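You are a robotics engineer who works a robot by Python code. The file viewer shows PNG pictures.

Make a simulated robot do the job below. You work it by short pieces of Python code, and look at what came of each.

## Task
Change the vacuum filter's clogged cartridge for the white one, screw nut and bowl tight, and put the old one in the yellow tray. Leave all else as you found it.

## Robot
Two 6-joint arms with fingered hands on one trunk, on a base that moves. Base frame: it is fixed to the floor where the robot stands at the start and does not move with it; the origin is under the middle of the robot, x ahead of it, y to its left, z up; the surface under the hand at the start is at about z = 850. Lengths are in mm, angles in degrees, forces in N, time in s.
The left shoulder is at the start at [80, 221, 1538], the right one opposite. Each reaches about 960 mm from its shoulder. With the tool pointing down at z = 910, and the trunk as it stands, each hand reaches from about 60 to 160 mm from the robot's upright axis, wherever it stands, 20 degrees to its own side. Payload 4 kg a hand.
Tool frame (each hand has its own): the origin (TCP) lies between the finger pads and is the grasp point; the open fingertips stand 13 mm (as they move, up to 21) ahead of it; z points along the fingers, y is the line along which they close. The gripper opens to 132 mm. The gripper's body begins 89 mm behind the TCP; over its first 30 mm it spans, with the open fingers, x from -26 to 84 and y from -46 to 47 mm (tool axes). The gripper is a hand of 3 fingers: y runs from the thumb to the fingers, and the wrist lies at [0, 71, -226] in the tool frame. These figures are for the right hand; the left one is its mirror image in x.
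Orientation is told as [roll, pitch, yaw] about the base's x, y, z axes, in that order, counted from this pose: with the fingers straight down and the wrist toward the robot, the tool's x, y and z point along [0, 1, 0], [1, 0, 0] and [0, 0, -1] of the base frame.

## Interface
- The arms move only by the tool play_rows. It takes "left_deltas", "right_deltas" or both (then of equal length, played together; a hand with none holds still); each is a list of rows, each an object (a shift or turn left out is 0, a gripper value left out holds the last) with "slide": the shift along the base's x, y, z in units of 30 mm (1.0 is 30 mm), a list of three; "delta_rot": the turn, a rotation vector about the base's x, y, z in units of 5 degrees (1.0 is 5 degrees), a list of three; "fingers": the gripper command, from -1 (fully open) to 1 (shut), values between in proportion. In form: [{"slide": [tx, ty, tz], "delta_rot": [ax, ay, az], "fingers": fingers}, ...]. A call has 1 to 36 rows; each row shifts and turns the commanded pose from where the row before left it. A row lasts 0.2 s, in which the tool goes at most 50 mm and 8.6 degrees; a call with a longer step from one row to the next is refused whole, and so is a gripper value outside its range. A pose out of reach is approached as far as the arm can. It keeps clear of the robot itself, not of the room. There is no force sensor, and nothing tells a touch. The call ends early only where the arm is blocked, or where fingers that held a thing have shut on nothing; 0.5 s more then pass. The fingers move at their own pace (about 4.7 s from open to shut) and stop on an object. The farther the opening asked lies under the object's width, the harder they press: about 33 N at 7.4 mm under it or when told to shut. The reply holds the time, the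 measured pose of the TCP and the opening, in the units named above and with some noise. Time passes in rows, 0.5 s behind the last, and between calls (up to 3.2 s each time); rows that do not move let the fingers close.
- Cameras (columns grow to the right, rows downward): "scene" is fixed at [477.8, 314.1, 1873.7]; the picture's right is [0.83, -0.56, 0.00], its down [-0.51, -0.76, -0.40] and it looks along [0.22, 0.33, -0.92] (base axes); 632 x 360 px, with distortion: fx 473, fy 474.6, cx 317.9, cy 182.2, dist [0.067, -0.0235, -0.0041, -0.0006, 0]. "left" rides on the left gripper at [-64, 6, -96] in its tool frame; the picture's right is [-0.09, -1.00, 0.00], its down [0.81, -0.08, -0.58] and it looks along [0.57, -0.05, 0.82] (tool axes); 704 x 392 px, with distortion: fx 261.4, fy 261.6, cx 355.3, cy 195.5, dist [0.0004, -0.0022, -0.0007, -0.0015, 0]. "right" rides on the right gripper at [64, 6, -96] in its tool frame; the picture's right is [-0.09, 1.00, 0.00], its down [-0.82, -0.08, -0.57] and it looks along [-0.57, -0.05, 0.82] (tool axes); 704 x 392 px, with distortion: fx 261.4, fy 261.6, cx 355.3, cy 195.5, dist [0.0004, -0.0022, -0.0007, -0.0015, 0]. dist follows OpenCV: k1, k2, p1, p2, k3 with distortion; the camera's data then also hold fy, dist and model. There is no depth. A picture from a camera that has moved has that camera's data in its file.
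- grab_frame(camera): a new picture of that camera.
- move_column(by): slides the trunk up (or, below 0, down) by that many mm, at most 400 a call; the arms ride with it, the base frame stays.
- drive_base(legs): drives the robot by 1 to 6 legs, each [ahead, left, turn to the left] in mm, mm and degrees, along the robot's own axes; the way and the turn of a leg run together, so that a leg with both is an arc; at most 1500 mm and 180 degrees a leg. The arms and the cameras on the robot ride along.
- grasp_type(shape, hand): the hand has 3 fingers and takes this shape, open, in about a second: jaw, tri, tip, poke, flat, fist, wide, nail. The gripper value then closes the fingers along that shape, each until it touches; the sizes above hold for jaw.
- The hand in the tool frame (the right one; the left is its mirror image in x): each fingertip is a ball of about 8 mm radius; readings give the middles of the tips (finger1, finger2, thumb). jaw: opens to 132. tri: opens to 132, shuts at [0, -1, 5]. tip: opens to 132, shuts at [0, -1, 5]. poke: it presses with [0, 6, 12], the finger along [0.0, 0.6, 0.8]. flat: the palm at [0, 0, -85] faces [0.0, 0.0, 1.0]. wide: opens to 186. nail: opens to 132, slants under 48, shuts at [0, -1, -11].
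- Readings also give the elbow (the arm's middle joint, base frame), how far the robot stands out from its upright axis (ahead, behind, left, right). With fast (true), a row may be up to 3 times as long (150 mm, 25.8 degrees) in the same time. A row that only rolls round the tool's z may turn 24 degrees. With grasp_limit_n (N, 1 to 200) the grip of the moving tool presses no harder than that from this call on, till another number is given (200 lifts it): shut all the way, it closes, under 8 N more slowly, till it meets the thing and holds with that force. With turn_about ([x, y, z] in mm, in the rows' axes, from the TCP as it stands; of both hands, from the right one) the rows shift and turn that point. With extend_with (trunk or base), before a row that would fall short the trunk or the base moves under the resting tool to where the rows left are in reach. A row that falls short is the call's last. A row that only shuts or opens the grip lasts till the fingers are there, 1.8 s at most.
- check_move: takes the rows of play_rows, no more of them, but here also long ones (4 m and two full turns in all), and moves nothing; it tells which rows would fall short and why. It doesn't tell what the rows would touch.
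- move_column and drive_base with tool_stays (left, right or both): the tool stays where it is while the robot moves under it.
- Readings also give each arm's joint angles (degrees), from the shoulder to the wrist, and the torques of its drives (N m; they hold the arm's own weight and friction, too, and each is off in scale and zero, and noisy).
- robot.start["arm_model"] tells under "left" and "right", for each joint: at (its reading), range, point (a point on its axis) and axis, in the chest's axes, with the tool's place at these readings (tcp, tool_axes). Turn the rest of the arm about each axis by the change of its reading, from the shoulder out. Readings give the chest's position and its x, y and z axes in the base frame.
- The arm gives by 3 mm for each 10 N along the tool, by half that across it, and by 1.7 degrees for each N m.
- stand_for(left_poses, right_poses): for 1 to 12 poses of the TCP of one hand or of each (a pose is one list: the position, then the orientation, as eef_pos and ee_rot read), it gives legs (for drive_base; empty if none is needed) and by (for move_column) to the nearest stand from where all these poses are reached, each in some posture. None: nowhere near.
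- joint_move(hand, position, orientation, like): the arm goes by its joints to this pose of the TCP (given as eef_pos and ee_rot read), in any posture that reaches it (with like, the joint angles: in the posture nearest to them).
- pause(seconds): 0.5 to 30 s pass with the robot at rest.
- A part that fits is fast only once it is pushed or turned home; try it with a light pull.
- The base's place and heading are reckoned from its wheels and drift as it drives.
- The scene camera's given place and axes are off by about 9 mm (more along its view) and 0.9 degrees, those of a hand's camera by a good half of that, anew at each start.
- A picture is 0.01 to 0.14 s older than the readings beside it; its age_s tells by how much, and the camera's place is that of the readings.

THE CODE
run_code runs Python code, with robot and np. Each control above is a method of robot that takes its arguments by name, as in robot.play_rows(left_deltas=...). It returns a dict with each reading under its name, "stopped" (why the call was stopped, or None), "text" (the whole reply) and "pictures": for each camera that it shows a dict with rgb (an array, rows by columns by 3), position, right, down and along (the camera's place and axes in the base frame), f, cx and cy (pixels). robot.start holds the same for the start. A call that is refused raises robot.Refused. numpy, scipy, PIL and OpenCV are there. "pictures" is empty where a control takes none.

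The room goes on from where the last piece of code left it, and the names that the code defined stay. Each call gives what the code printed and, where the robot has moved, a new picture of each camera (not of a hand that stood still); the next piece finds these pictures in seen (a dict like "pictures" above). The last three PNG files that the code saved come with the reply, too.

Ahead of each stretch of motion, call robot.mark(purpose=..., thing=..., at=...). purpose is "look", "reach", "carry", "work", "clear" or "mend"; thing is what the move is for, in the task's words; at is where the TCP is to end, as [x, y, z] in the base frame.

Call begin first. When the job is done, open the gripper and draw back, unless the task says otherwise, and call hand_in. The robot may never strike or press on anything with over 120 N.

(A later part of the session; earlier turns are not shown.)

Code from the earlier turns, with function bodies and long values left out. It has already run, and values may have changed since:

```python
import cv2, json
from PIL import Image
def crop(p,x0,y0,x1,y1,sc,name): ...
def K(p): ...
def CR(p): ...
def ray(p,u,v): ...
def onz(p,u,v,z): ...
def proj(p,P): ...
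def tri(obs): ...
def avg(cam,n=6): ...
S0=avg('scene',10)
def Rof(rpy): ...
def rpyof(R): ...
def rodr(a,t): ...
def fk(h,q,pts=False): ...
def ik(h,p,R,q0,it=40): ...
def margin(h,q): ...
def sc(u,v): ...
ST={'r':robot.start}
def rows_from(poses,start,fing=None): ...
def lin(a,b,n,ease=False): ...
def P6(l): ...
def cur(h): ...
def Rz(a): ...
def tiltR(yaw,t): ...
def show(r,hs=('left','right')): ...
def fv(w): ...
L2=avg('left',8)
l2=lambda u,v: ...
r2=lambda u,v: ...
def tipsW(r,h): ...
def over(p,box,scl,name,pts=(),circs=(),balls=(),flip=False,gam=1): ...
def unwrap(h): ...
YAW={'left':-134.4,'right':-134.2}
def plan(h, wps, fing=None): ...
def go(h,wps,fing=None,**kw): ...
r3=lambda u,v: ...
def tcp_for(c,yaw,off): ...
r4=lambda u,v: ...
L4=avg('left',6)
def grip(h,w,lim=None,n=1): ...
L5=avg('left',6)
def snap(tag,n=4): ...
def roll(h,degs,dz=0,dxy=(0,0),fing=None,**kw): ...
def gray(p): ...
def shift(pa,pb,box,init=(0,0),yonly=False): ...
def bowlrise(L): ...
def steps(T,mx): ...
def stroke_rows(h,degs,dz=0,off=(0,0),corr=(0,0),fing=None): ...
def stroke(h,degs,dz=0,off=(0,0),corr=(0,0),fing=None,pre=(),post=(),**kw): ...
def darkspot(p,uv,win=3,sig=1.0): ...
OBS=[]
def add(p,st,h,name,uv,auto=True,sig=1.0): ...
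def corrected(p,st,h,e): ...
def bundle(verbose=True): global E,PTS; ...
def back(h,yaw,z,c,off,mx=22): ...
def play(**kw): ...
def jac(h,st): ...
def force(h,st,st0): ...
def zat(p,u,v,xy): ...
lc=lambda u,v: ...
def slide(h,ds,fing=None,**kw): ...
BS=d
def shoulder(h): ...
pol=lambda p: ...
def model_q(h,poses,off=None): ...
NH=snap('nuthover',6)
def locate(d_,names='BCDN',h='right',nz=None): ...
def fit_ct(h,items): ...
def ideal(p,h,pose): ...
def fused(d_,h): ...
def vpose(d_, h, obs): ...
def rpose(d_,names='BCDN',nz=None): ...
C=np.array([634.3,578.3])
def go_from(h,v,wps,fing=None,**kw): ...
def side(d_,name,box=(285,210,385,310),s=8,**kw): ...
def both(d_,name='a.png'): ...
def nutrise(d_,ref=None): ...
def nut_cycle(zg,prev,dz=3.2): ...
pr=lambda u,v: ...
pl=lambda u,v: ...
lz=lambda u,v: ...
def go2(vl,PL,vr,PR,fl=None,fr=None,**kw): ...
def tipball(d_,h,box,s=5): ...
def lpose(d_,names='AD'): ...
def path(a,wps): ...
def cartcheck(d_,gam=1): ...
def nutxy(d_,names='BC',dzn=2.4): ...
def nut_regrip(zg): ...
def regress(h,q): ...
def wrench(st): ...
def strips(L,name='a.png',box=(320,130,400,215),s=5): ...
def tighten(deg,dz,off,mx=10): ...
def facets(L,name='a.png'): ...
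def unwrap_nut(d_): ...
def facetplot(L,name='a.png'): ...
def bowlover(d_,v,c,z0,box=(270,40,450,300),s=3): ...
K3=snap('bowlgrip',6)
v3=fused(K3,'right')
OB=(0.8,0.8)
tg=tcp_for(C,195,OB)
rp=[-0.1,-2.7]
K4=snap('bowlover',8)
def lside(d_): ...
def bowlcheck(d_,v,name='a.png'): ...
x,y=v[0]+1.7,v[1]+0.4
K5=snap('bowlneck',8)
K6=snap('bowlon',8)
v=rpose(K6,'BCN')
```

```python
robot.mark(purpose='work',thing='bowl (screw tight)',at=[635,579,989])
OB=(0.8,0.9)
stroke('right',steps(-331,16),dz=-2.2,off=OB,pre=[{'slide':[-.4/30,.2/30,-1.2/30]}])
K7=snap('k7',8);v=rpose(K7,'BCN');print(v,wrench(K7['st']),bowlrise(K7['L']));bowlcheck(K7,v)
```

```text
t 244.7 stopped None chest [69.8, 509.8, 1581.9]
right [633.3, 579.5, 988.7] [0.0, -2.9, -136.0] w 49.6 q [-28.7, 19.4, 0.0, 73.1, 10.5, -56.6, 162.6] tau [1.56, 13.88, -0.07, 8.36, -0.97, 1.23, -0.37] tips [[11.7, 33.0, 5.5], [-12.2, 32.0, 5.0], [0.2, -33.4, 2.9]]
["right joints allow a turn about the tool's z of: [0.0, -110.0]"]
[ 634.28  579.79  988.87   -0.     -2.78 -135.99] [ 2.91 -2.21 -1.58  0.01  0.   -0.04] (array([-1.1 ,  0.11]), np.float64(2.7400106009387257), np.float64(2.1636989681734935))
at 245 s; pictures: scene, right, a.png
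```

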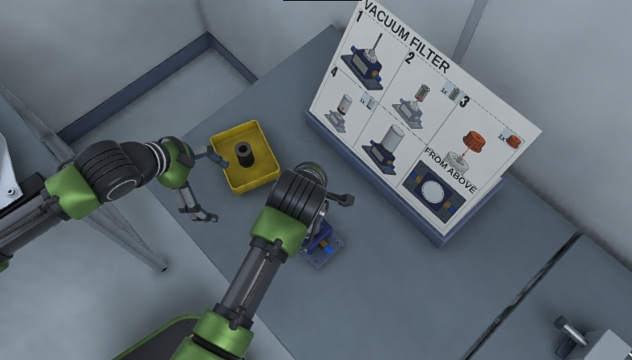

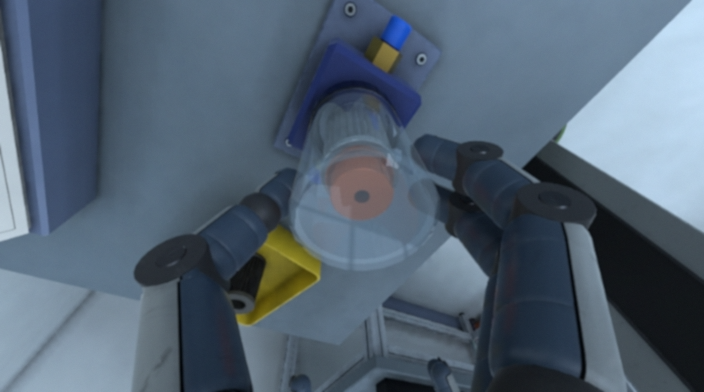

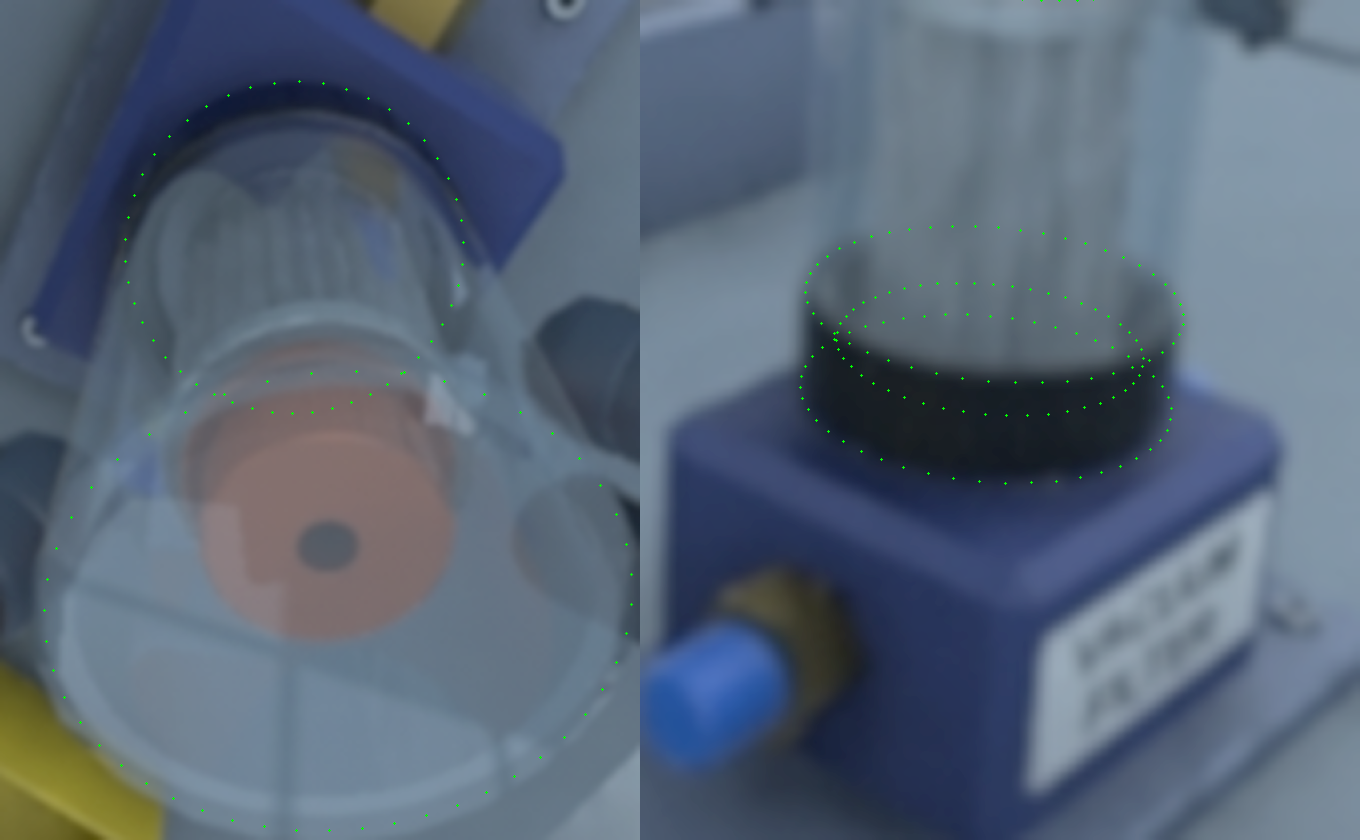

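```python
def bowl_regrip(zg,yaw=195,lim=30):
    y0=YAW['right']
    grip('right',68);F=snap('kf',6);v=rpose(F,'BCN');print('rise',bowlrise(F['L']),v)
    stroke('right',steps(yaw-y0,22),dz=zg-v[2],off=OB,corr=0.6*(tcp_for(C,y0,OB)-v[:2]))
    d0_=snap('ka',6);v=rpose(d0_,'BCN');e=np.r_[tcp_for(C,yaw,OB)-v[:2],0];print(v,e)
    assert abs((v[5]-yaw+180)%360-180)<2
    r=robot.play_rows(right_deltas=([{'slide':list(e*.8/30)}] if np.linalg.norm(e)>1.6 else [])+[{'fingers':1.0}],grasp_limit_n=lim);show(r,('right',))
    d=snap('kg',6);print(wrench(d['st']),bowlrise(d['L']));return F,d0_,d
F,A0,G=bowl_regrip(993)
stroke('right',steps(-331,17),dz=-2.2,off=OB)
K8=snap('k8',8);v=rpose(K8,'BCN');print(v,wrench(K8['st']),bowlrise(K8['L']))
def collars(L,name='a.png'):
    ims=[]
    for p_ in L:
        s_=shift(L4,p_,(290,100,405,168));M=np.float32([[1,0,-s_[0]],[0,1,-s_[1]]])
        ims.append(over({'rgb':cv2.warpAffine(p_['rgb'],M,(704,392),flags=cv2.INTER_CUBIC)},(298,150,378,285),6,None,flip=True,gam=.7))
    Image.fromarray(np.hstack(ims)).save(name)
collars([L5,K7['L'],K8['L']])
```

```text
t 245.8 stopped None chest [71.0, 509.6, 1582.7]
right [635.1, 578.6, 989.0] [-0.1, -2.8, -135.8] w 67.4 q [-28.6, 19.4, 0.0, 73.1, 10.6, -56.6, 162.4] tau [-0.82, 13.6, -0.1, 8.45, -0.18, 0.96, -0.13] tips [[12.1, 41.8, 5.5], [-11.1, 41.9, 5.0], [-0.1, -43.0, 4.5]]
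rise (array([-1.13, -0.09]), np.float64(2.9932503792091016), np.float64(2.2427653488975823)) [ 635.61  578.71  988.36   -0.11   -2.8  -135.87]
t 249.8 stopped None chest [71.1, 509.8, 1582.7]
right [634.9, 579.3, 991.4] [0.3, -2.7, -164.7] w 67.4 q [-32.3, 19.4, 0.0, 73.6, -12.9, -57.7, -158.8] tau [-0.65, 13.84, 0.21, 8.69, -0.36, 0.93, -0.07] tips [[12.1, 41.8, 5.5], [-11.1, 41.9, 5.0], [-0.1, -43.0, 4.5]]
["right joints allow a turn about the tool's z of: [110.0, -10.0]"]
[ 634.95  579.83  991.51    0.28   -2.82 -164.8 ] [ 0.01 -0.52  0.  ]
t 251.4 stopped None chest [73.0, 510.0, 1581.1]
right [635.3, 579.8, 990.9] [0.2, -2.7, -164.9] w 49.6 q [-32.3, 19.4, 0.0, 73.5, -12.9, -57.7, -158.6] tau [-0.43, 14.14, 0.0, 8.4, -0.4, 0.74, -0.07] tips [[12.4, 33.2, 5.1], [-12.7, 31.4, 5.0], [0.1, -31.1, 3.3]]
[-0.78 -0.26  0.57  0.    0.02 -0.01] (array([-1.51,  0.1 ]), np.float64(2.954991177296674), np.float64(2.2137022202403207))
t 256.1 stopped None chest [71.3, 510.8, 1582.5]
right [633.1, 580.6, 988.7] [-0.1, -2.8, -136.0] w 49.6 q [-28.8, 19.1, 0.0, 73.6, 10.5, -56.8, 162.6] tau [0.52, 15.03, 0.34, 10.01, -0.72, 1.24, -0.23] tips [[12.4, 33.2, 5.1], [-12.7, 31.4, 5.0], [0.5, -32.3, 2.9]]
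["right joints allow a turn about the tool's z of: [0.0, -110.0]"]
[ 633.83  580.24  988.89   -0.02   -2.75 -135.93] [ 1.36 -1.7   2.53 -0.01 -0.03 -0.07] (array([-1.52,  0.18]), np.float64(0.8406806273526489), np.float64(0.37054873175749437))
at 256 s; pictures: scene, a.png
```

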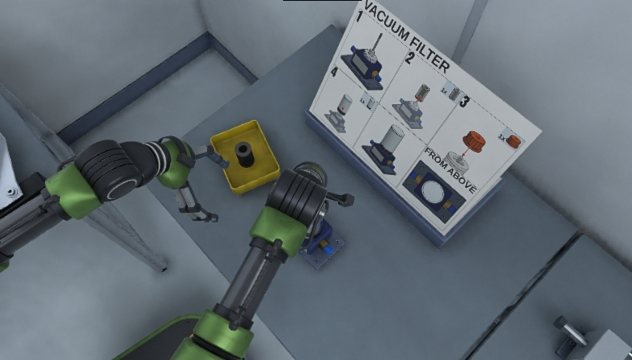

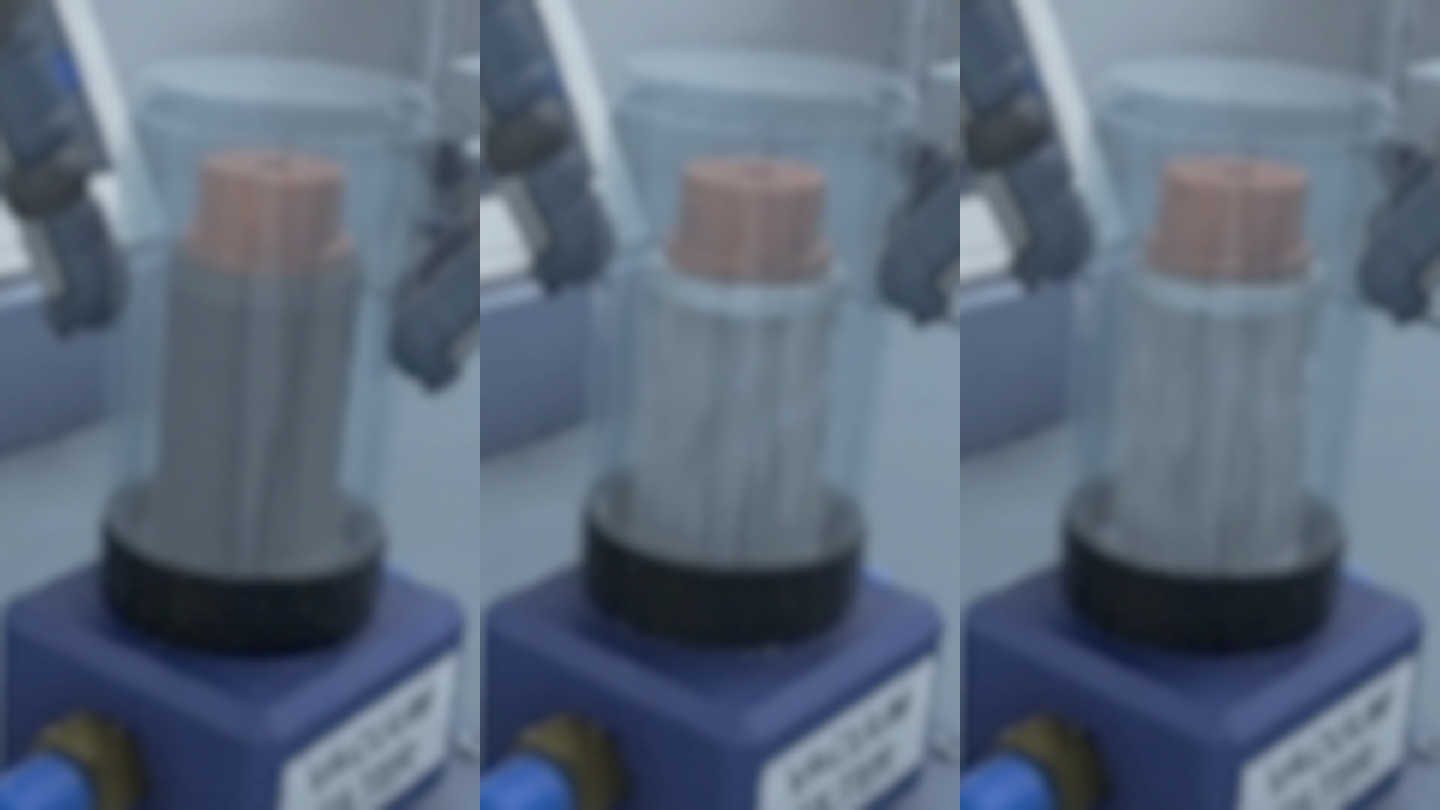

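```python
F,A0,G=bowl_regrip(992,150,33);strip=[G];n0=darkspot(G['R'],(362,193),8,3.3);print(n0)
for deg in(70,35,30,30,25,25):
    tq,lag=tighten(deg,-deg/180,OB);nn=darkspot(strip[-1]['R'],(362,195),9,3.3);print('   ',nn,bowlrise(strip[-1]['L']))
    if tq<-0.6 or nn[1]-n0[1]>5:break
strips(strip[-3:],box=(285,70,445,275),s=3)
collars([L5,G['L'],strip[-1]['L']],'b.png')
```

```text
t 257.2 stopped None chest [71.7, 509.6, 1581.3]
right [633.3, 578.4, 990.1] [0.0, -2.8, -135.8] w 67.7 q [-28.7, 19.1, 0.0, 73.7, 10.5, -57.0, 162.4] tau [-0.18, 13.75, 0.38, 8.83, -0.17, 0.97, -0.1] tips [[11.6, 40.6, 5.4], [-11.8, 42.2, 4.2], [-0.5, -43.2, 3.9]]
rise (array([-1.13,  0.04]), np.float64(0.9385833880654487), np.float64(0.36155945269503054)) [ 633.66  578.72  989.72   -0.02   -2.81 -135.78]
t 260.8 stopped None chest [71.7, 509.8, 1581.3]
right [635.8, 577.1, 991.5] [0.2, -2.9, 150.1] w 67.8 q [-35.6, 25.0, 0.0, 65.2, -34.7, -76.1, -109.4] tau [-0.55, 14.99, 0.24, 8.08, -0.7, 0.69, -0.03] tips [[12.9, 42.0, 5.7], [-11.8, 42.2, 4.2], [-0.5, -43.2, 3.9]]
["right joints allow a turn about the tool's z of: [80.0, -50.0]"]
[636.18 578.68 992.09   0.08  -2.83 150.17] [-0.7  -0.13  0.  ]
t 262.6 stopped None chest [73.5, 509.3, 1581.9]
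right [635.8, 577.6, 991.0] [0.1, -3.1, 150.2] w 49.5 q [-35.6, 25.1, 0.0, 65.1, -34.7, -76.2, -109.4] tau [-0.65, 15.79, 0.02, 8.97, -0.7, 0.47, -0.09] tips [[12.4, 32.8, 5.0], [-11.5, 32.1, 5.1], [-0.1, -32.3, 3.0]]
[-1.13 -0.03  2.    0.01  0.   -0.05] (array([-1.38,  0.09]), np.float64(0.7734527935595965), np.float64(0.23558539677105134))
[361.44 191.19]
t 264.6 stopped None chest [73.8, 508.9, 1581.9]
right [635.9, 575.5, 990.6] [0.2, -2.8, 80.2] w 49.6 q [-34.3, 40.0, 0.0, 39.8, -26.4, -106.2, -46.6] tau [-2.13, 21.04, 0.27, 7.8, 0.09, -0.06, -0.21] tips [[12.4, 32.8, 5.0], [-11.5, 32.1, 5.1], [-0.1, -32.3, 3.0]]
["right joints allow a turn about the tool's z of: [70.0, -120.0]"]
   YAW 80.00000000000006 wrench [-2.24  2.9   3.15  0.01  0.03 -0.17] lag 0.2
    [361.19 191.81] (array([-1.22,  0.1 ]), np.float64(0.262067872793081), np.float64(0.04936637612605129))
t 266.3 stopped None chest [72.7, 509.0, 1581.9]
right [634.2, 575.3, 992.4] [0.0, -2.6, 45.3] w 49.7 q [-31.5, 46.3, 0.0, 27.9, -8.4, -110.6, -13.2] tau [-2.45, 24.3, -0.6, 9.26, 0.35, 0.39, -0.25] tips [[12.4, 32.8, 5.0], [-11.5, 32.1, 5.1], [-0.1, -32.3, 3.0]]
["right joints allow a turn about the tool's z of: [190.0, -160.0]"]
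   YAW 45.00000000000006 wrench [ 0.43  4.37  5.01 -0.01 -0.   -0.09] lag 0.3
    [360.69 192.44] (array([-1.15, -0.09]), np.float64(0.10537054178464188), np.float64(0.0631053991121306))
t 267.5 stopped None chest [72.8, 508.8, 1581.9]
right [631.7, 576.9, 990.9] [-0.3, -2.9, 15.2] w 49.2 q [-28.8, 45.4, 0.0, 29.7, 9.0, -111.0, 15.1] tau [-1.72, 23.08, 0.0, 9.33, 0.98, 0.11, -0.39] tips [[12.4, 32.8, 5.0], [-11.5, 32.1, 5.1], [-0.1, -32.3, 3.0]]
["right joints allow a turn about the tool's z of: [150.0, -190.0]"]
   YAW 15.000000000000057 wrench [-0.6   3.83  5.37  0.07  0.03 -0.12] lag 0.2
    [360.69 193.19] (array([-1.12, -0.12]), np.float64(-0.04244367988635929), np.float64(-0.002366164801885638))
t 268.7 stopped None chest [72.6, 508.8, 1581.9]
right [632.0, 577.5, 989.5] [-0.1, -2.8, -14.9] w 49.2 q [-26.2, 40.1, 0.0, 39.6, 25.0, -107.4, 43.6] tau [-1.3, 20.35, -0.33, 9.08, 0.99, 0.26, -0.38] tips [[12.4, 32.8, 5.0], [-11.5, 32.1, 5.1], [-0.1, -32.3, 3.0]]
["right joints allow a turn about the tool's z of: [120.0, -220.0]"]
   YAW -14.999999999999943 wrench [-0.33  2.6   3.07  0.06  0.01  0.05] lag 0.1
    [357.31 191.44] (array([-1.19, -0.11]), np.float64(-0.3059922101602623), np.float64(-0.18379605469316118))
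t 269.8 stopped None chest [71.8, 508.5, 1582.1]
right [631.3, 578.4, 990.5] [-0.1, -2.9, -39.6] w 49.2 q [-24.8, 34.6, 0.0, 49.2, 33.7, -99.5, 66.3] tau [-0.31, 20.71, -0.07, 9.77, 0.65, 0.95, -0.31] tips [[12.4, 32.8, 5.0], [-11.5, 32.1, 5.1], [-0.1, -32.3, 3.0]]
["right joints allow a turn about the tool's z of: [100.0, -60.0]"]
   YAW -39.99999999999994 wrench [ 2.41  1.62  2.96  0.02  0.   -0.04] lag 0.4
    [363.44 193.31] (array([-1.07,  0.08]), np.float64(-0.6690832825947111), np.float64(-0.5203057822982458))
t 271.0 stopped None chest [72.3, 508.5, 1582.4]
right [632.3, 578.5, 990.5] [-0.4, -2.9, -64.9] w 49.2 q [-24.4, 29.2, 0.0, 58.3, 37.1, -88.1, 88.7] tau [-1.89, 20.0, -0.17, 9.74, 1.15, 1.0, -0.21] tips [[12.4, 32.8, 5.0], [-11.5, 32.1, 5.1], [-0.1, -32.3, 3.0]]
["right joints allow a turn about the tool's z of: [70.0, -60.0]"]
   YAW -64.99999999999994 wrench [ 0.84  3.35  3.58 -0.01  0.01 -0.06] lag 0.1
    [356.19 189.81] (array([-1.16,  0.02]), np.float64(-0.8040839339937235), np.float64(-0.6083877705332367))
at 271 s; pictures: scene, right, a.png, b.png
```

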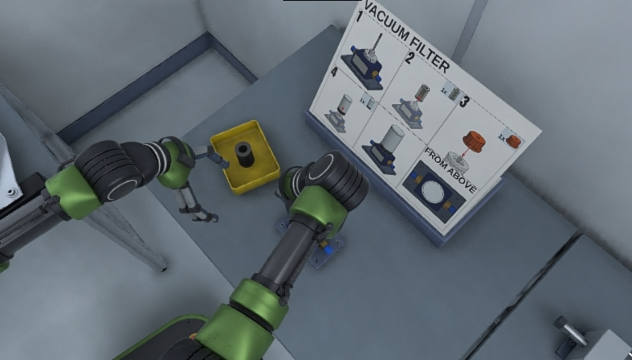

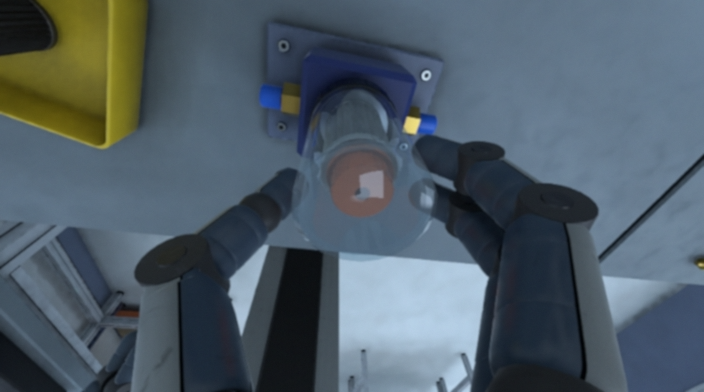

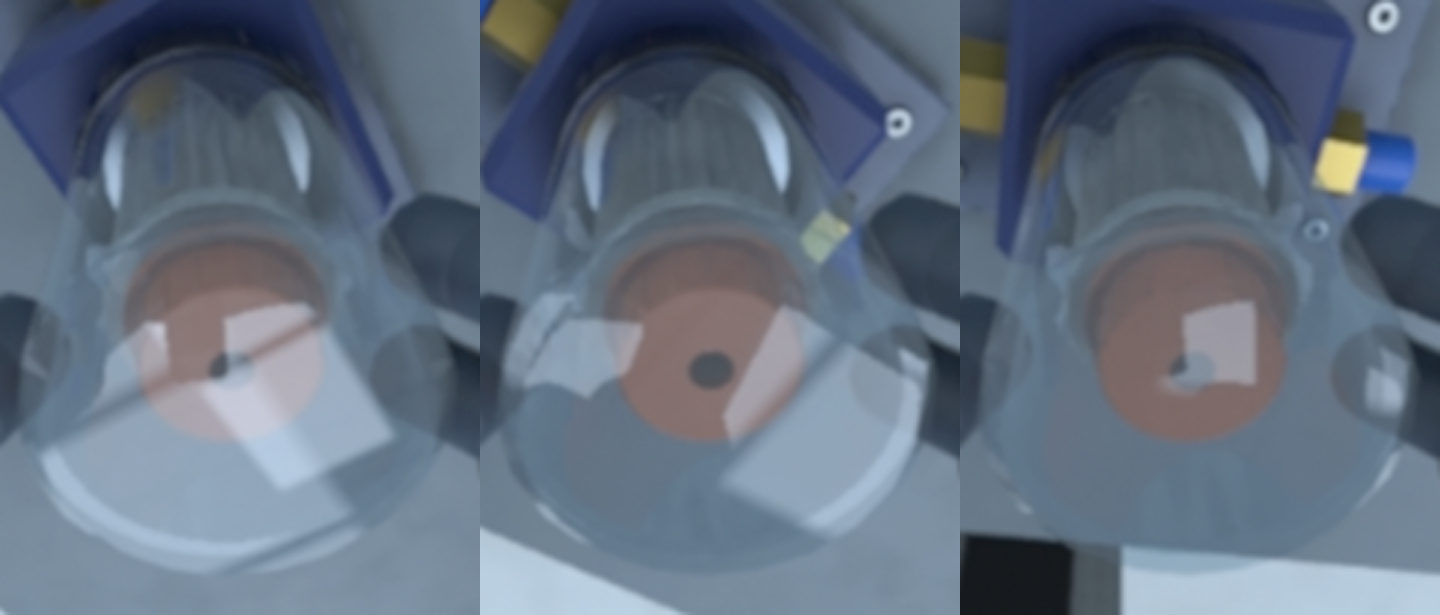

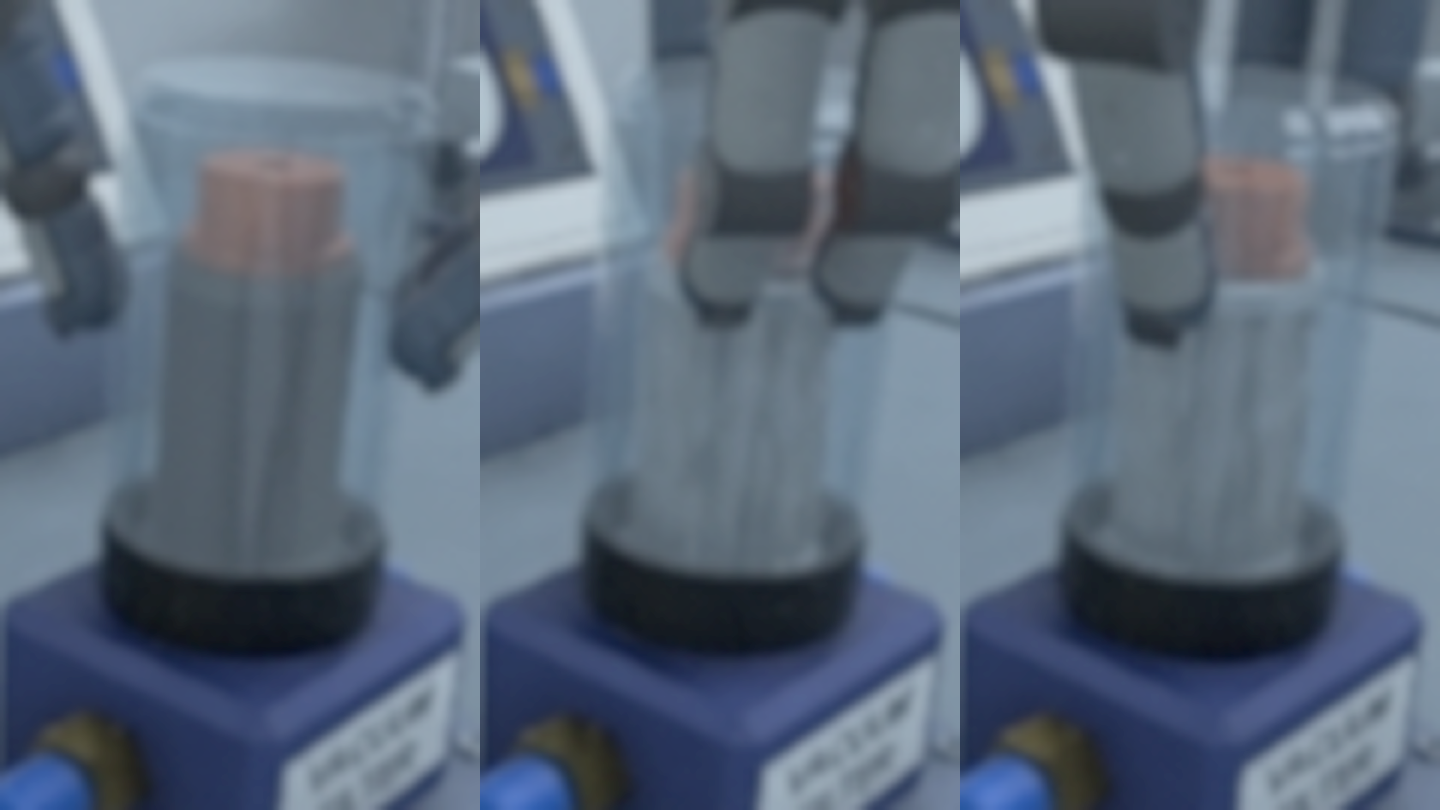

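```python
for deg in(36,35):
    tq,lag=tighten(deg,-deg/180-0.3,OB);nn=darkspot(strip[-1]['R'],(362,195),9,3.3);print('   ',nn,bowlrise(strip[-1]['L']))
    if tq<-0.6:break
strips(strip[-3:],box=(285,70,445,275),s=3)
```

```text
t 272.5 stopped None chest [73.5, 508.7, 1580.5]
right [634.8, 579.4, 990.7] [0.1, -2.6, -99.1] w 49.3 q [-25.4, 22.7, 0.0, 68.6, 31.6, -70.4, 120.0] tau [-1.53, 14.87, -0.16, 8.91, 1.04, 0.79, 1.31] tips [[11.9, 31.6, 4.9], [-12.6, 32.4, 5.4], [-0.1, -32.3, 3.0]]
["right joints allow a turn about the tool's z of: [40.0, -90.0]"]
   YAW -100.99999999999994 wrench [-4.2   1.88  3.16 -0.01 -0.   -1.24] lag 1.9
    [362.56 196.31] (array([-1.49, -0.18]), np.float64(-0.6719489509092067), np.float64(-0.4485649354067967))
at 272 s; pictures: scene, right, a.png
```

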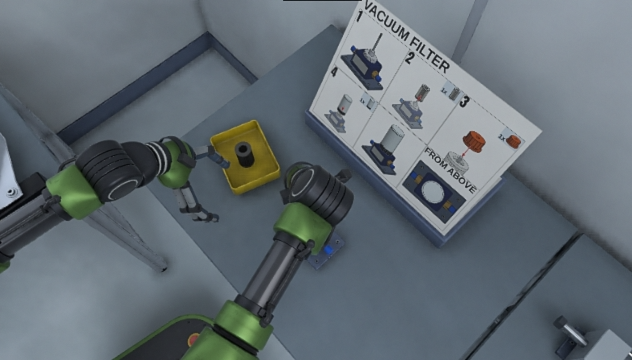

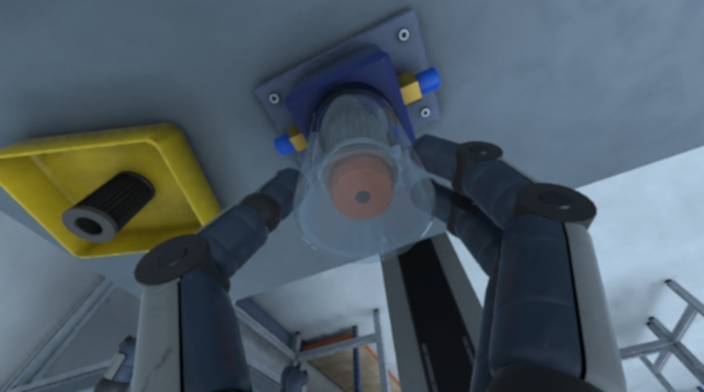

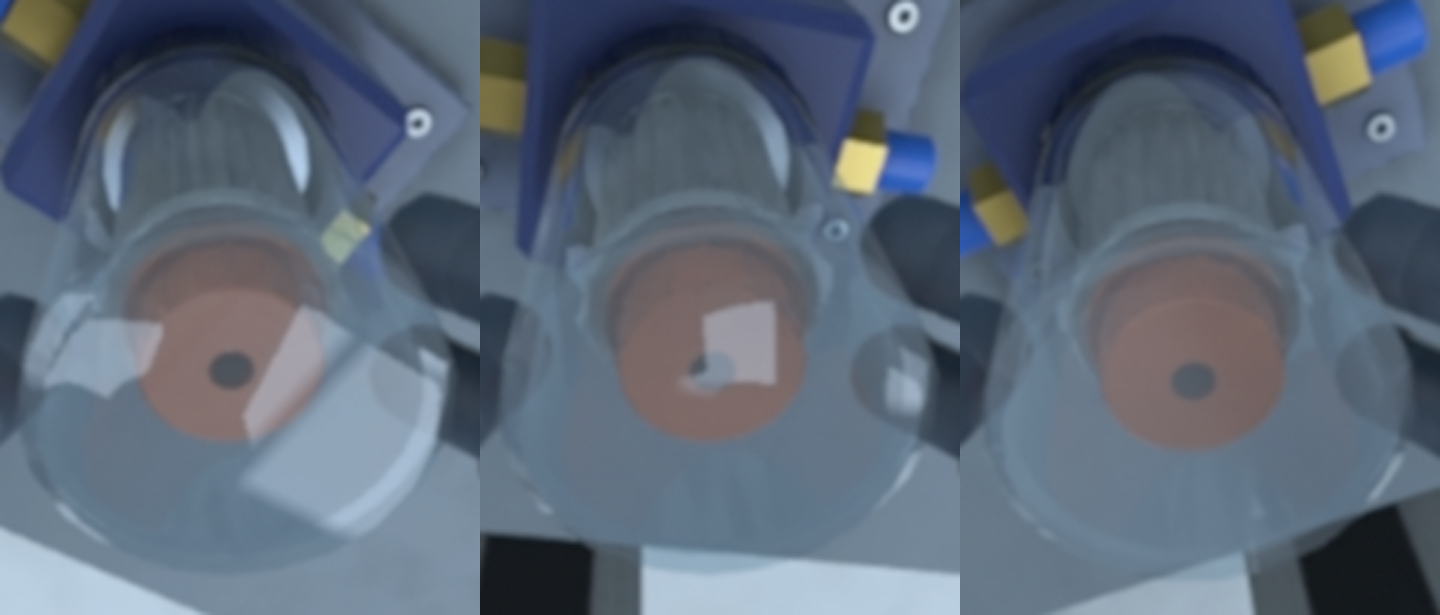

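```python
tq,lag=tighten(6,0,OB,3);print(darkspot(strip[-1]['R'],(362,197),9,3.3),bowlrise(strip[-1]['L']))
strips(strip[-2:],box=(285,70,445,275),s=4)
```

```text
t 273.4 stopped None chest [73.8, 508.4, 1580.5]
right [637.5, 579.1, 991.4] [0.4, -2.5, -104.5] w 49.2 q [-25.8, 22.0, 0.0, 69.8, 29.4, -67.5, 125.4] tau [-4.04, 14.12, 0.08, 8.51, 2.03, 0.16, 2.06] tips [[12.8, 31.3, 5.0], [-12.4, 33.7, 5.2], [-0.1, -32.3, 3.0]]
["right joints allow a turn about the tool's z of: [30.0, -90.0]"]
   YAW -106.99999999999994 wrench [-9.23  4.41  4.87 -0.04  0.01 -1.54] lag 2.5
[362.94 200.06] (array([-1.21, -0.18]), np.float64(-0.6271954877061195), np.float64(-0.45138707004197764))
at 273 s; pictures: scene, right, a.png
```

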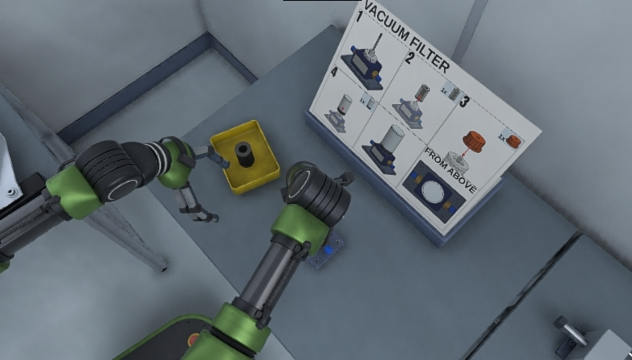

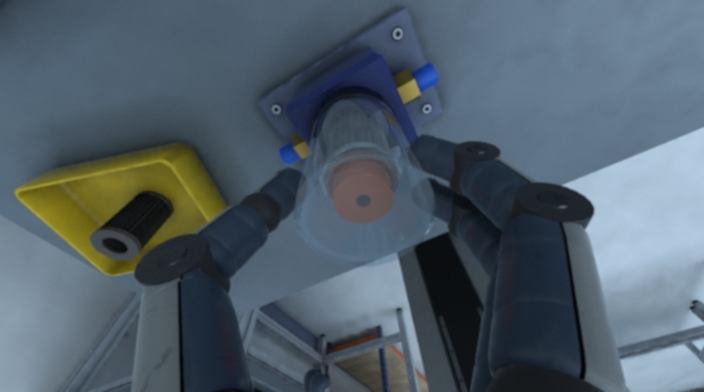

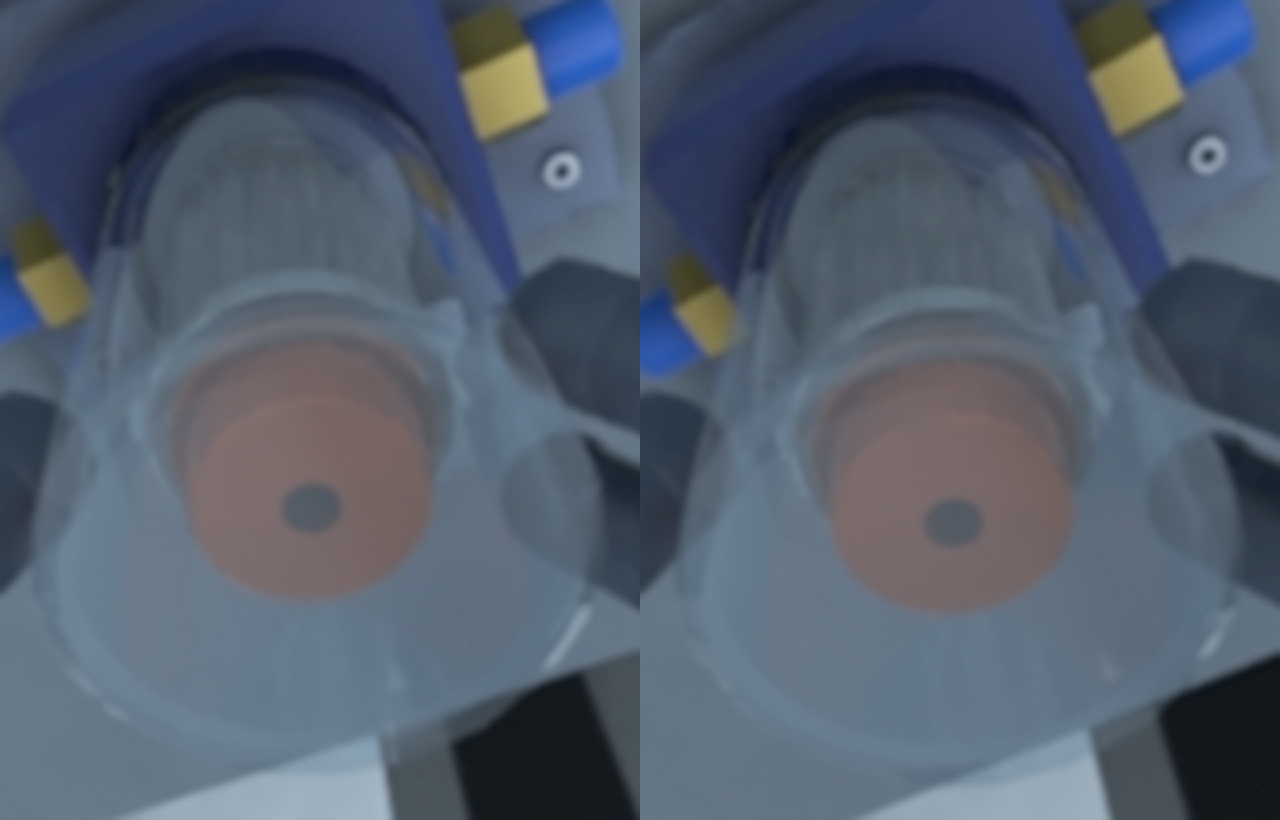

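```python
robot.mark(purpose='clear',thing='bowl',at=[545,410,1085])
grip('right',76);v=cur('right');x,y=v[:2]
go_from('right',v,[([x,y,1005,*v[3:5],-107],1),([x,y,1042,*v[3:5],-108],2),([x-10,y-20,1062,*v[3:5],-110],1),([555,428,1083,*v[3:5],-119],5),([545,410,1085,*v[3:5],-120],2)],fing=-1.0)
Z=snap('end',8);S1=avg('scene',8);print(bowlrise(Z['L']),ST['r']['left_eef_pos'],ST['r']['left_gripper_width'])
collars([L4,Z['L']],'a.png')
Image.fromarray(np.hstack([over(p_,(190,90,460,340),3,None) for p_ in(S0,S1)])).save('b.png')
Image.fromarray(Z['L']['rgb'][::-1,::-1]).resize((1408,784),Image.BICUBIC).save('c.png')
```

```text
t 275.4 stopped None chest [71.4, 508.4, 1582.8]
right [634.0, 580.8, 990.8] [0.3, -2.8, -107.0] w 77.5 q [-26.1, 21.7, 0.0, 70.1, 28.2, -66.5, 128.2] tau [-0.13, 15.24, 0.09, 8.01, 0.06, 0.84, -0.15] tips [[11.6, 46.9, 5.2], [-12.4, 45.5, 5.3], [0.1, -48.7, 3.5]]
t 278.1 stopped None chest [71.1, 508.6, 1582.2]
right [546.5, 408.2, 1085.6] [0.1, -2.9, -119.7] w 130.8 q [-9.7, 0.8, 0.0, 114.0, 27.5, -88.8, 136.1] tau [-0.16, 7.03, 0.19, 8.62, -0.07, 0.74, -0.14] tips [[12.1, 74.2, 5.1], [-12.6, 74.0, 5.2], [-0.3, -74.4, 3.6]]
["right joints allow a turn about the tool's z of: [30.0, -40.0]"]
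(array([-1.24,  0.06]), np.float64(-1.0560263293573326), np.float64(-0.8463038452229211)) [506.4, 718.1, 1002.5] 100.6
at 278 s; pictures: scene, right, a.png, b.png, c.png
```

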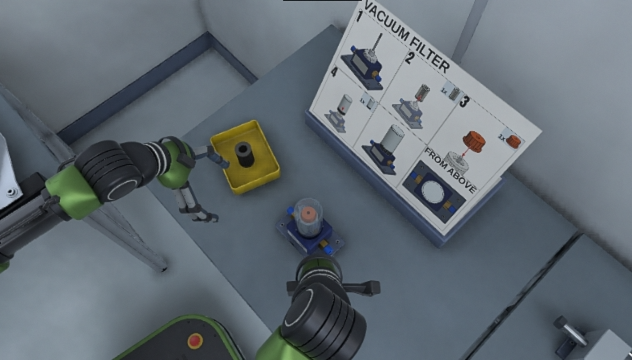

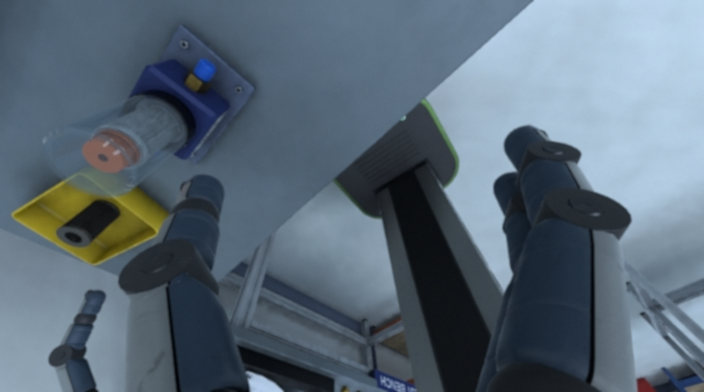

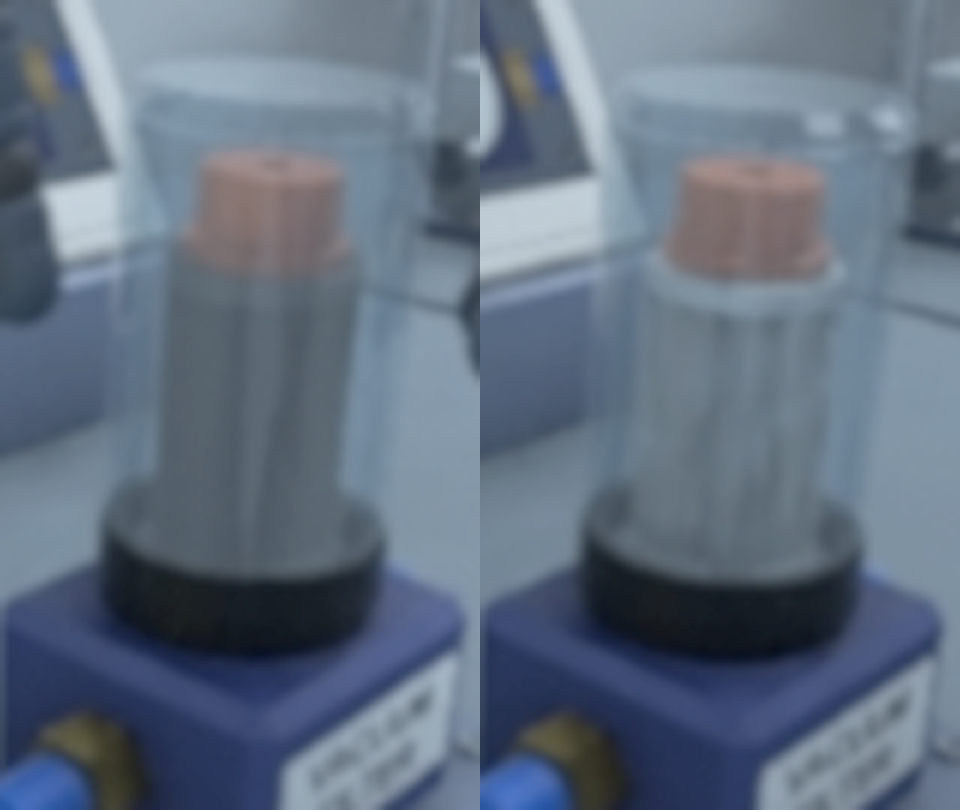

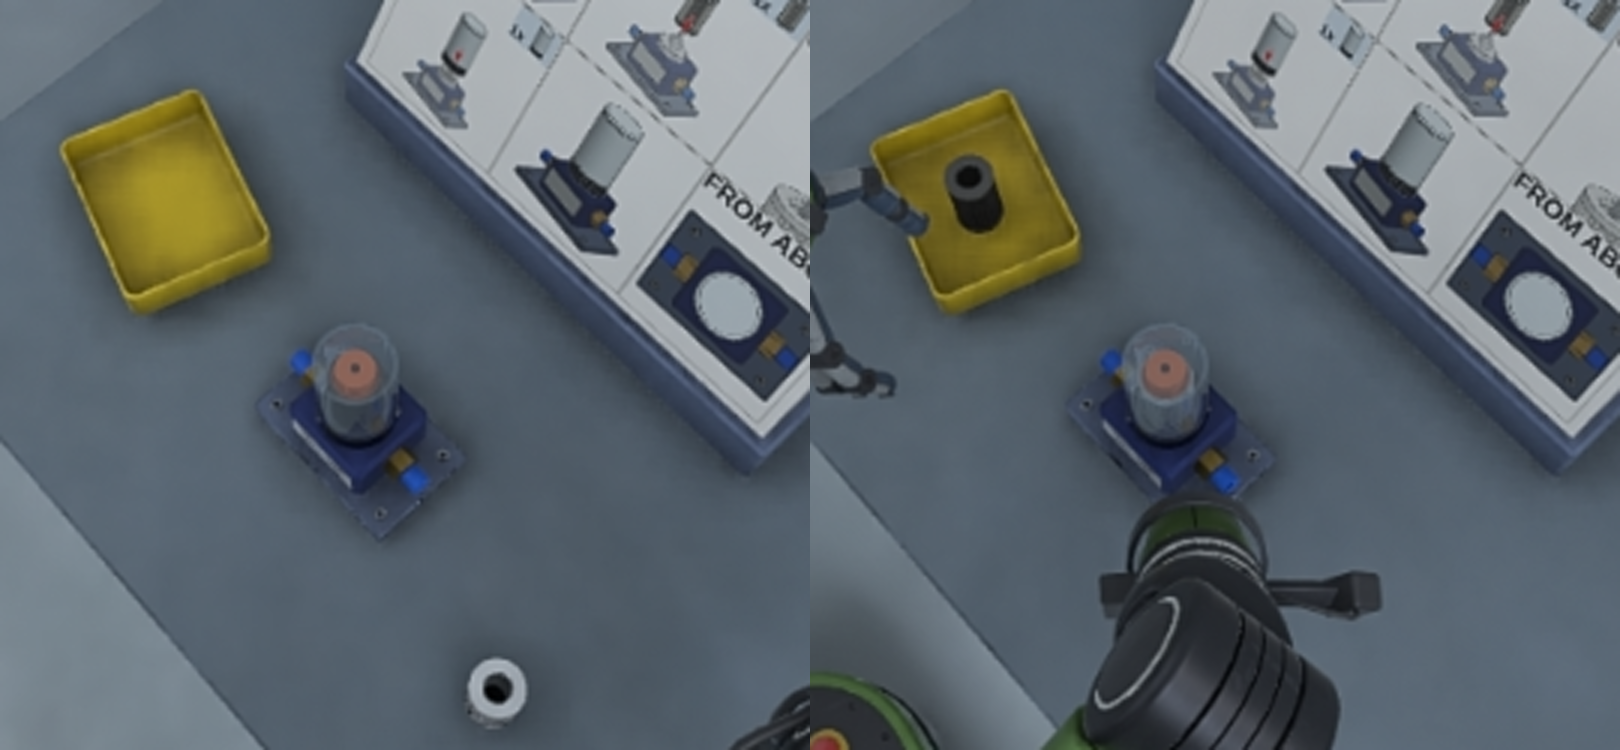

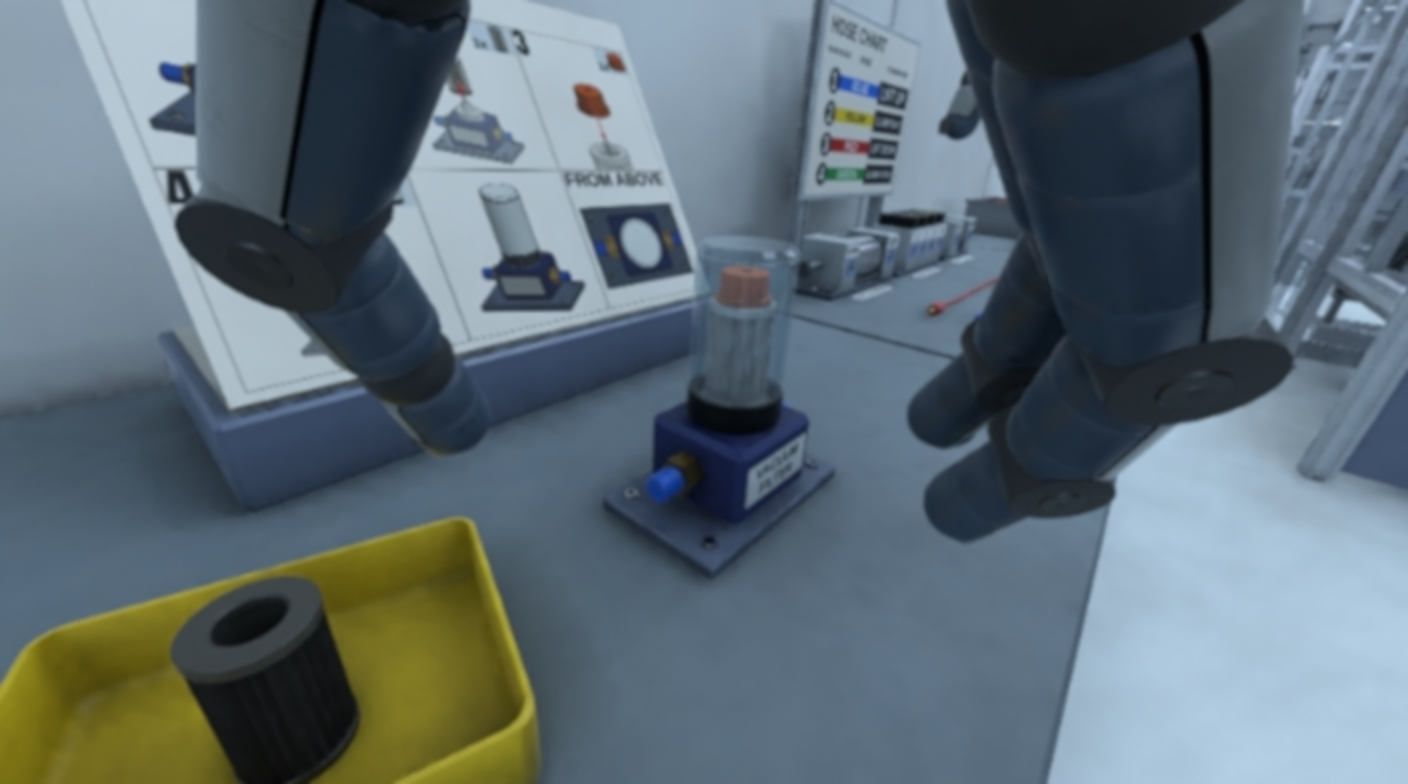

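Request:
hand_in()

```text
Handed in.
```

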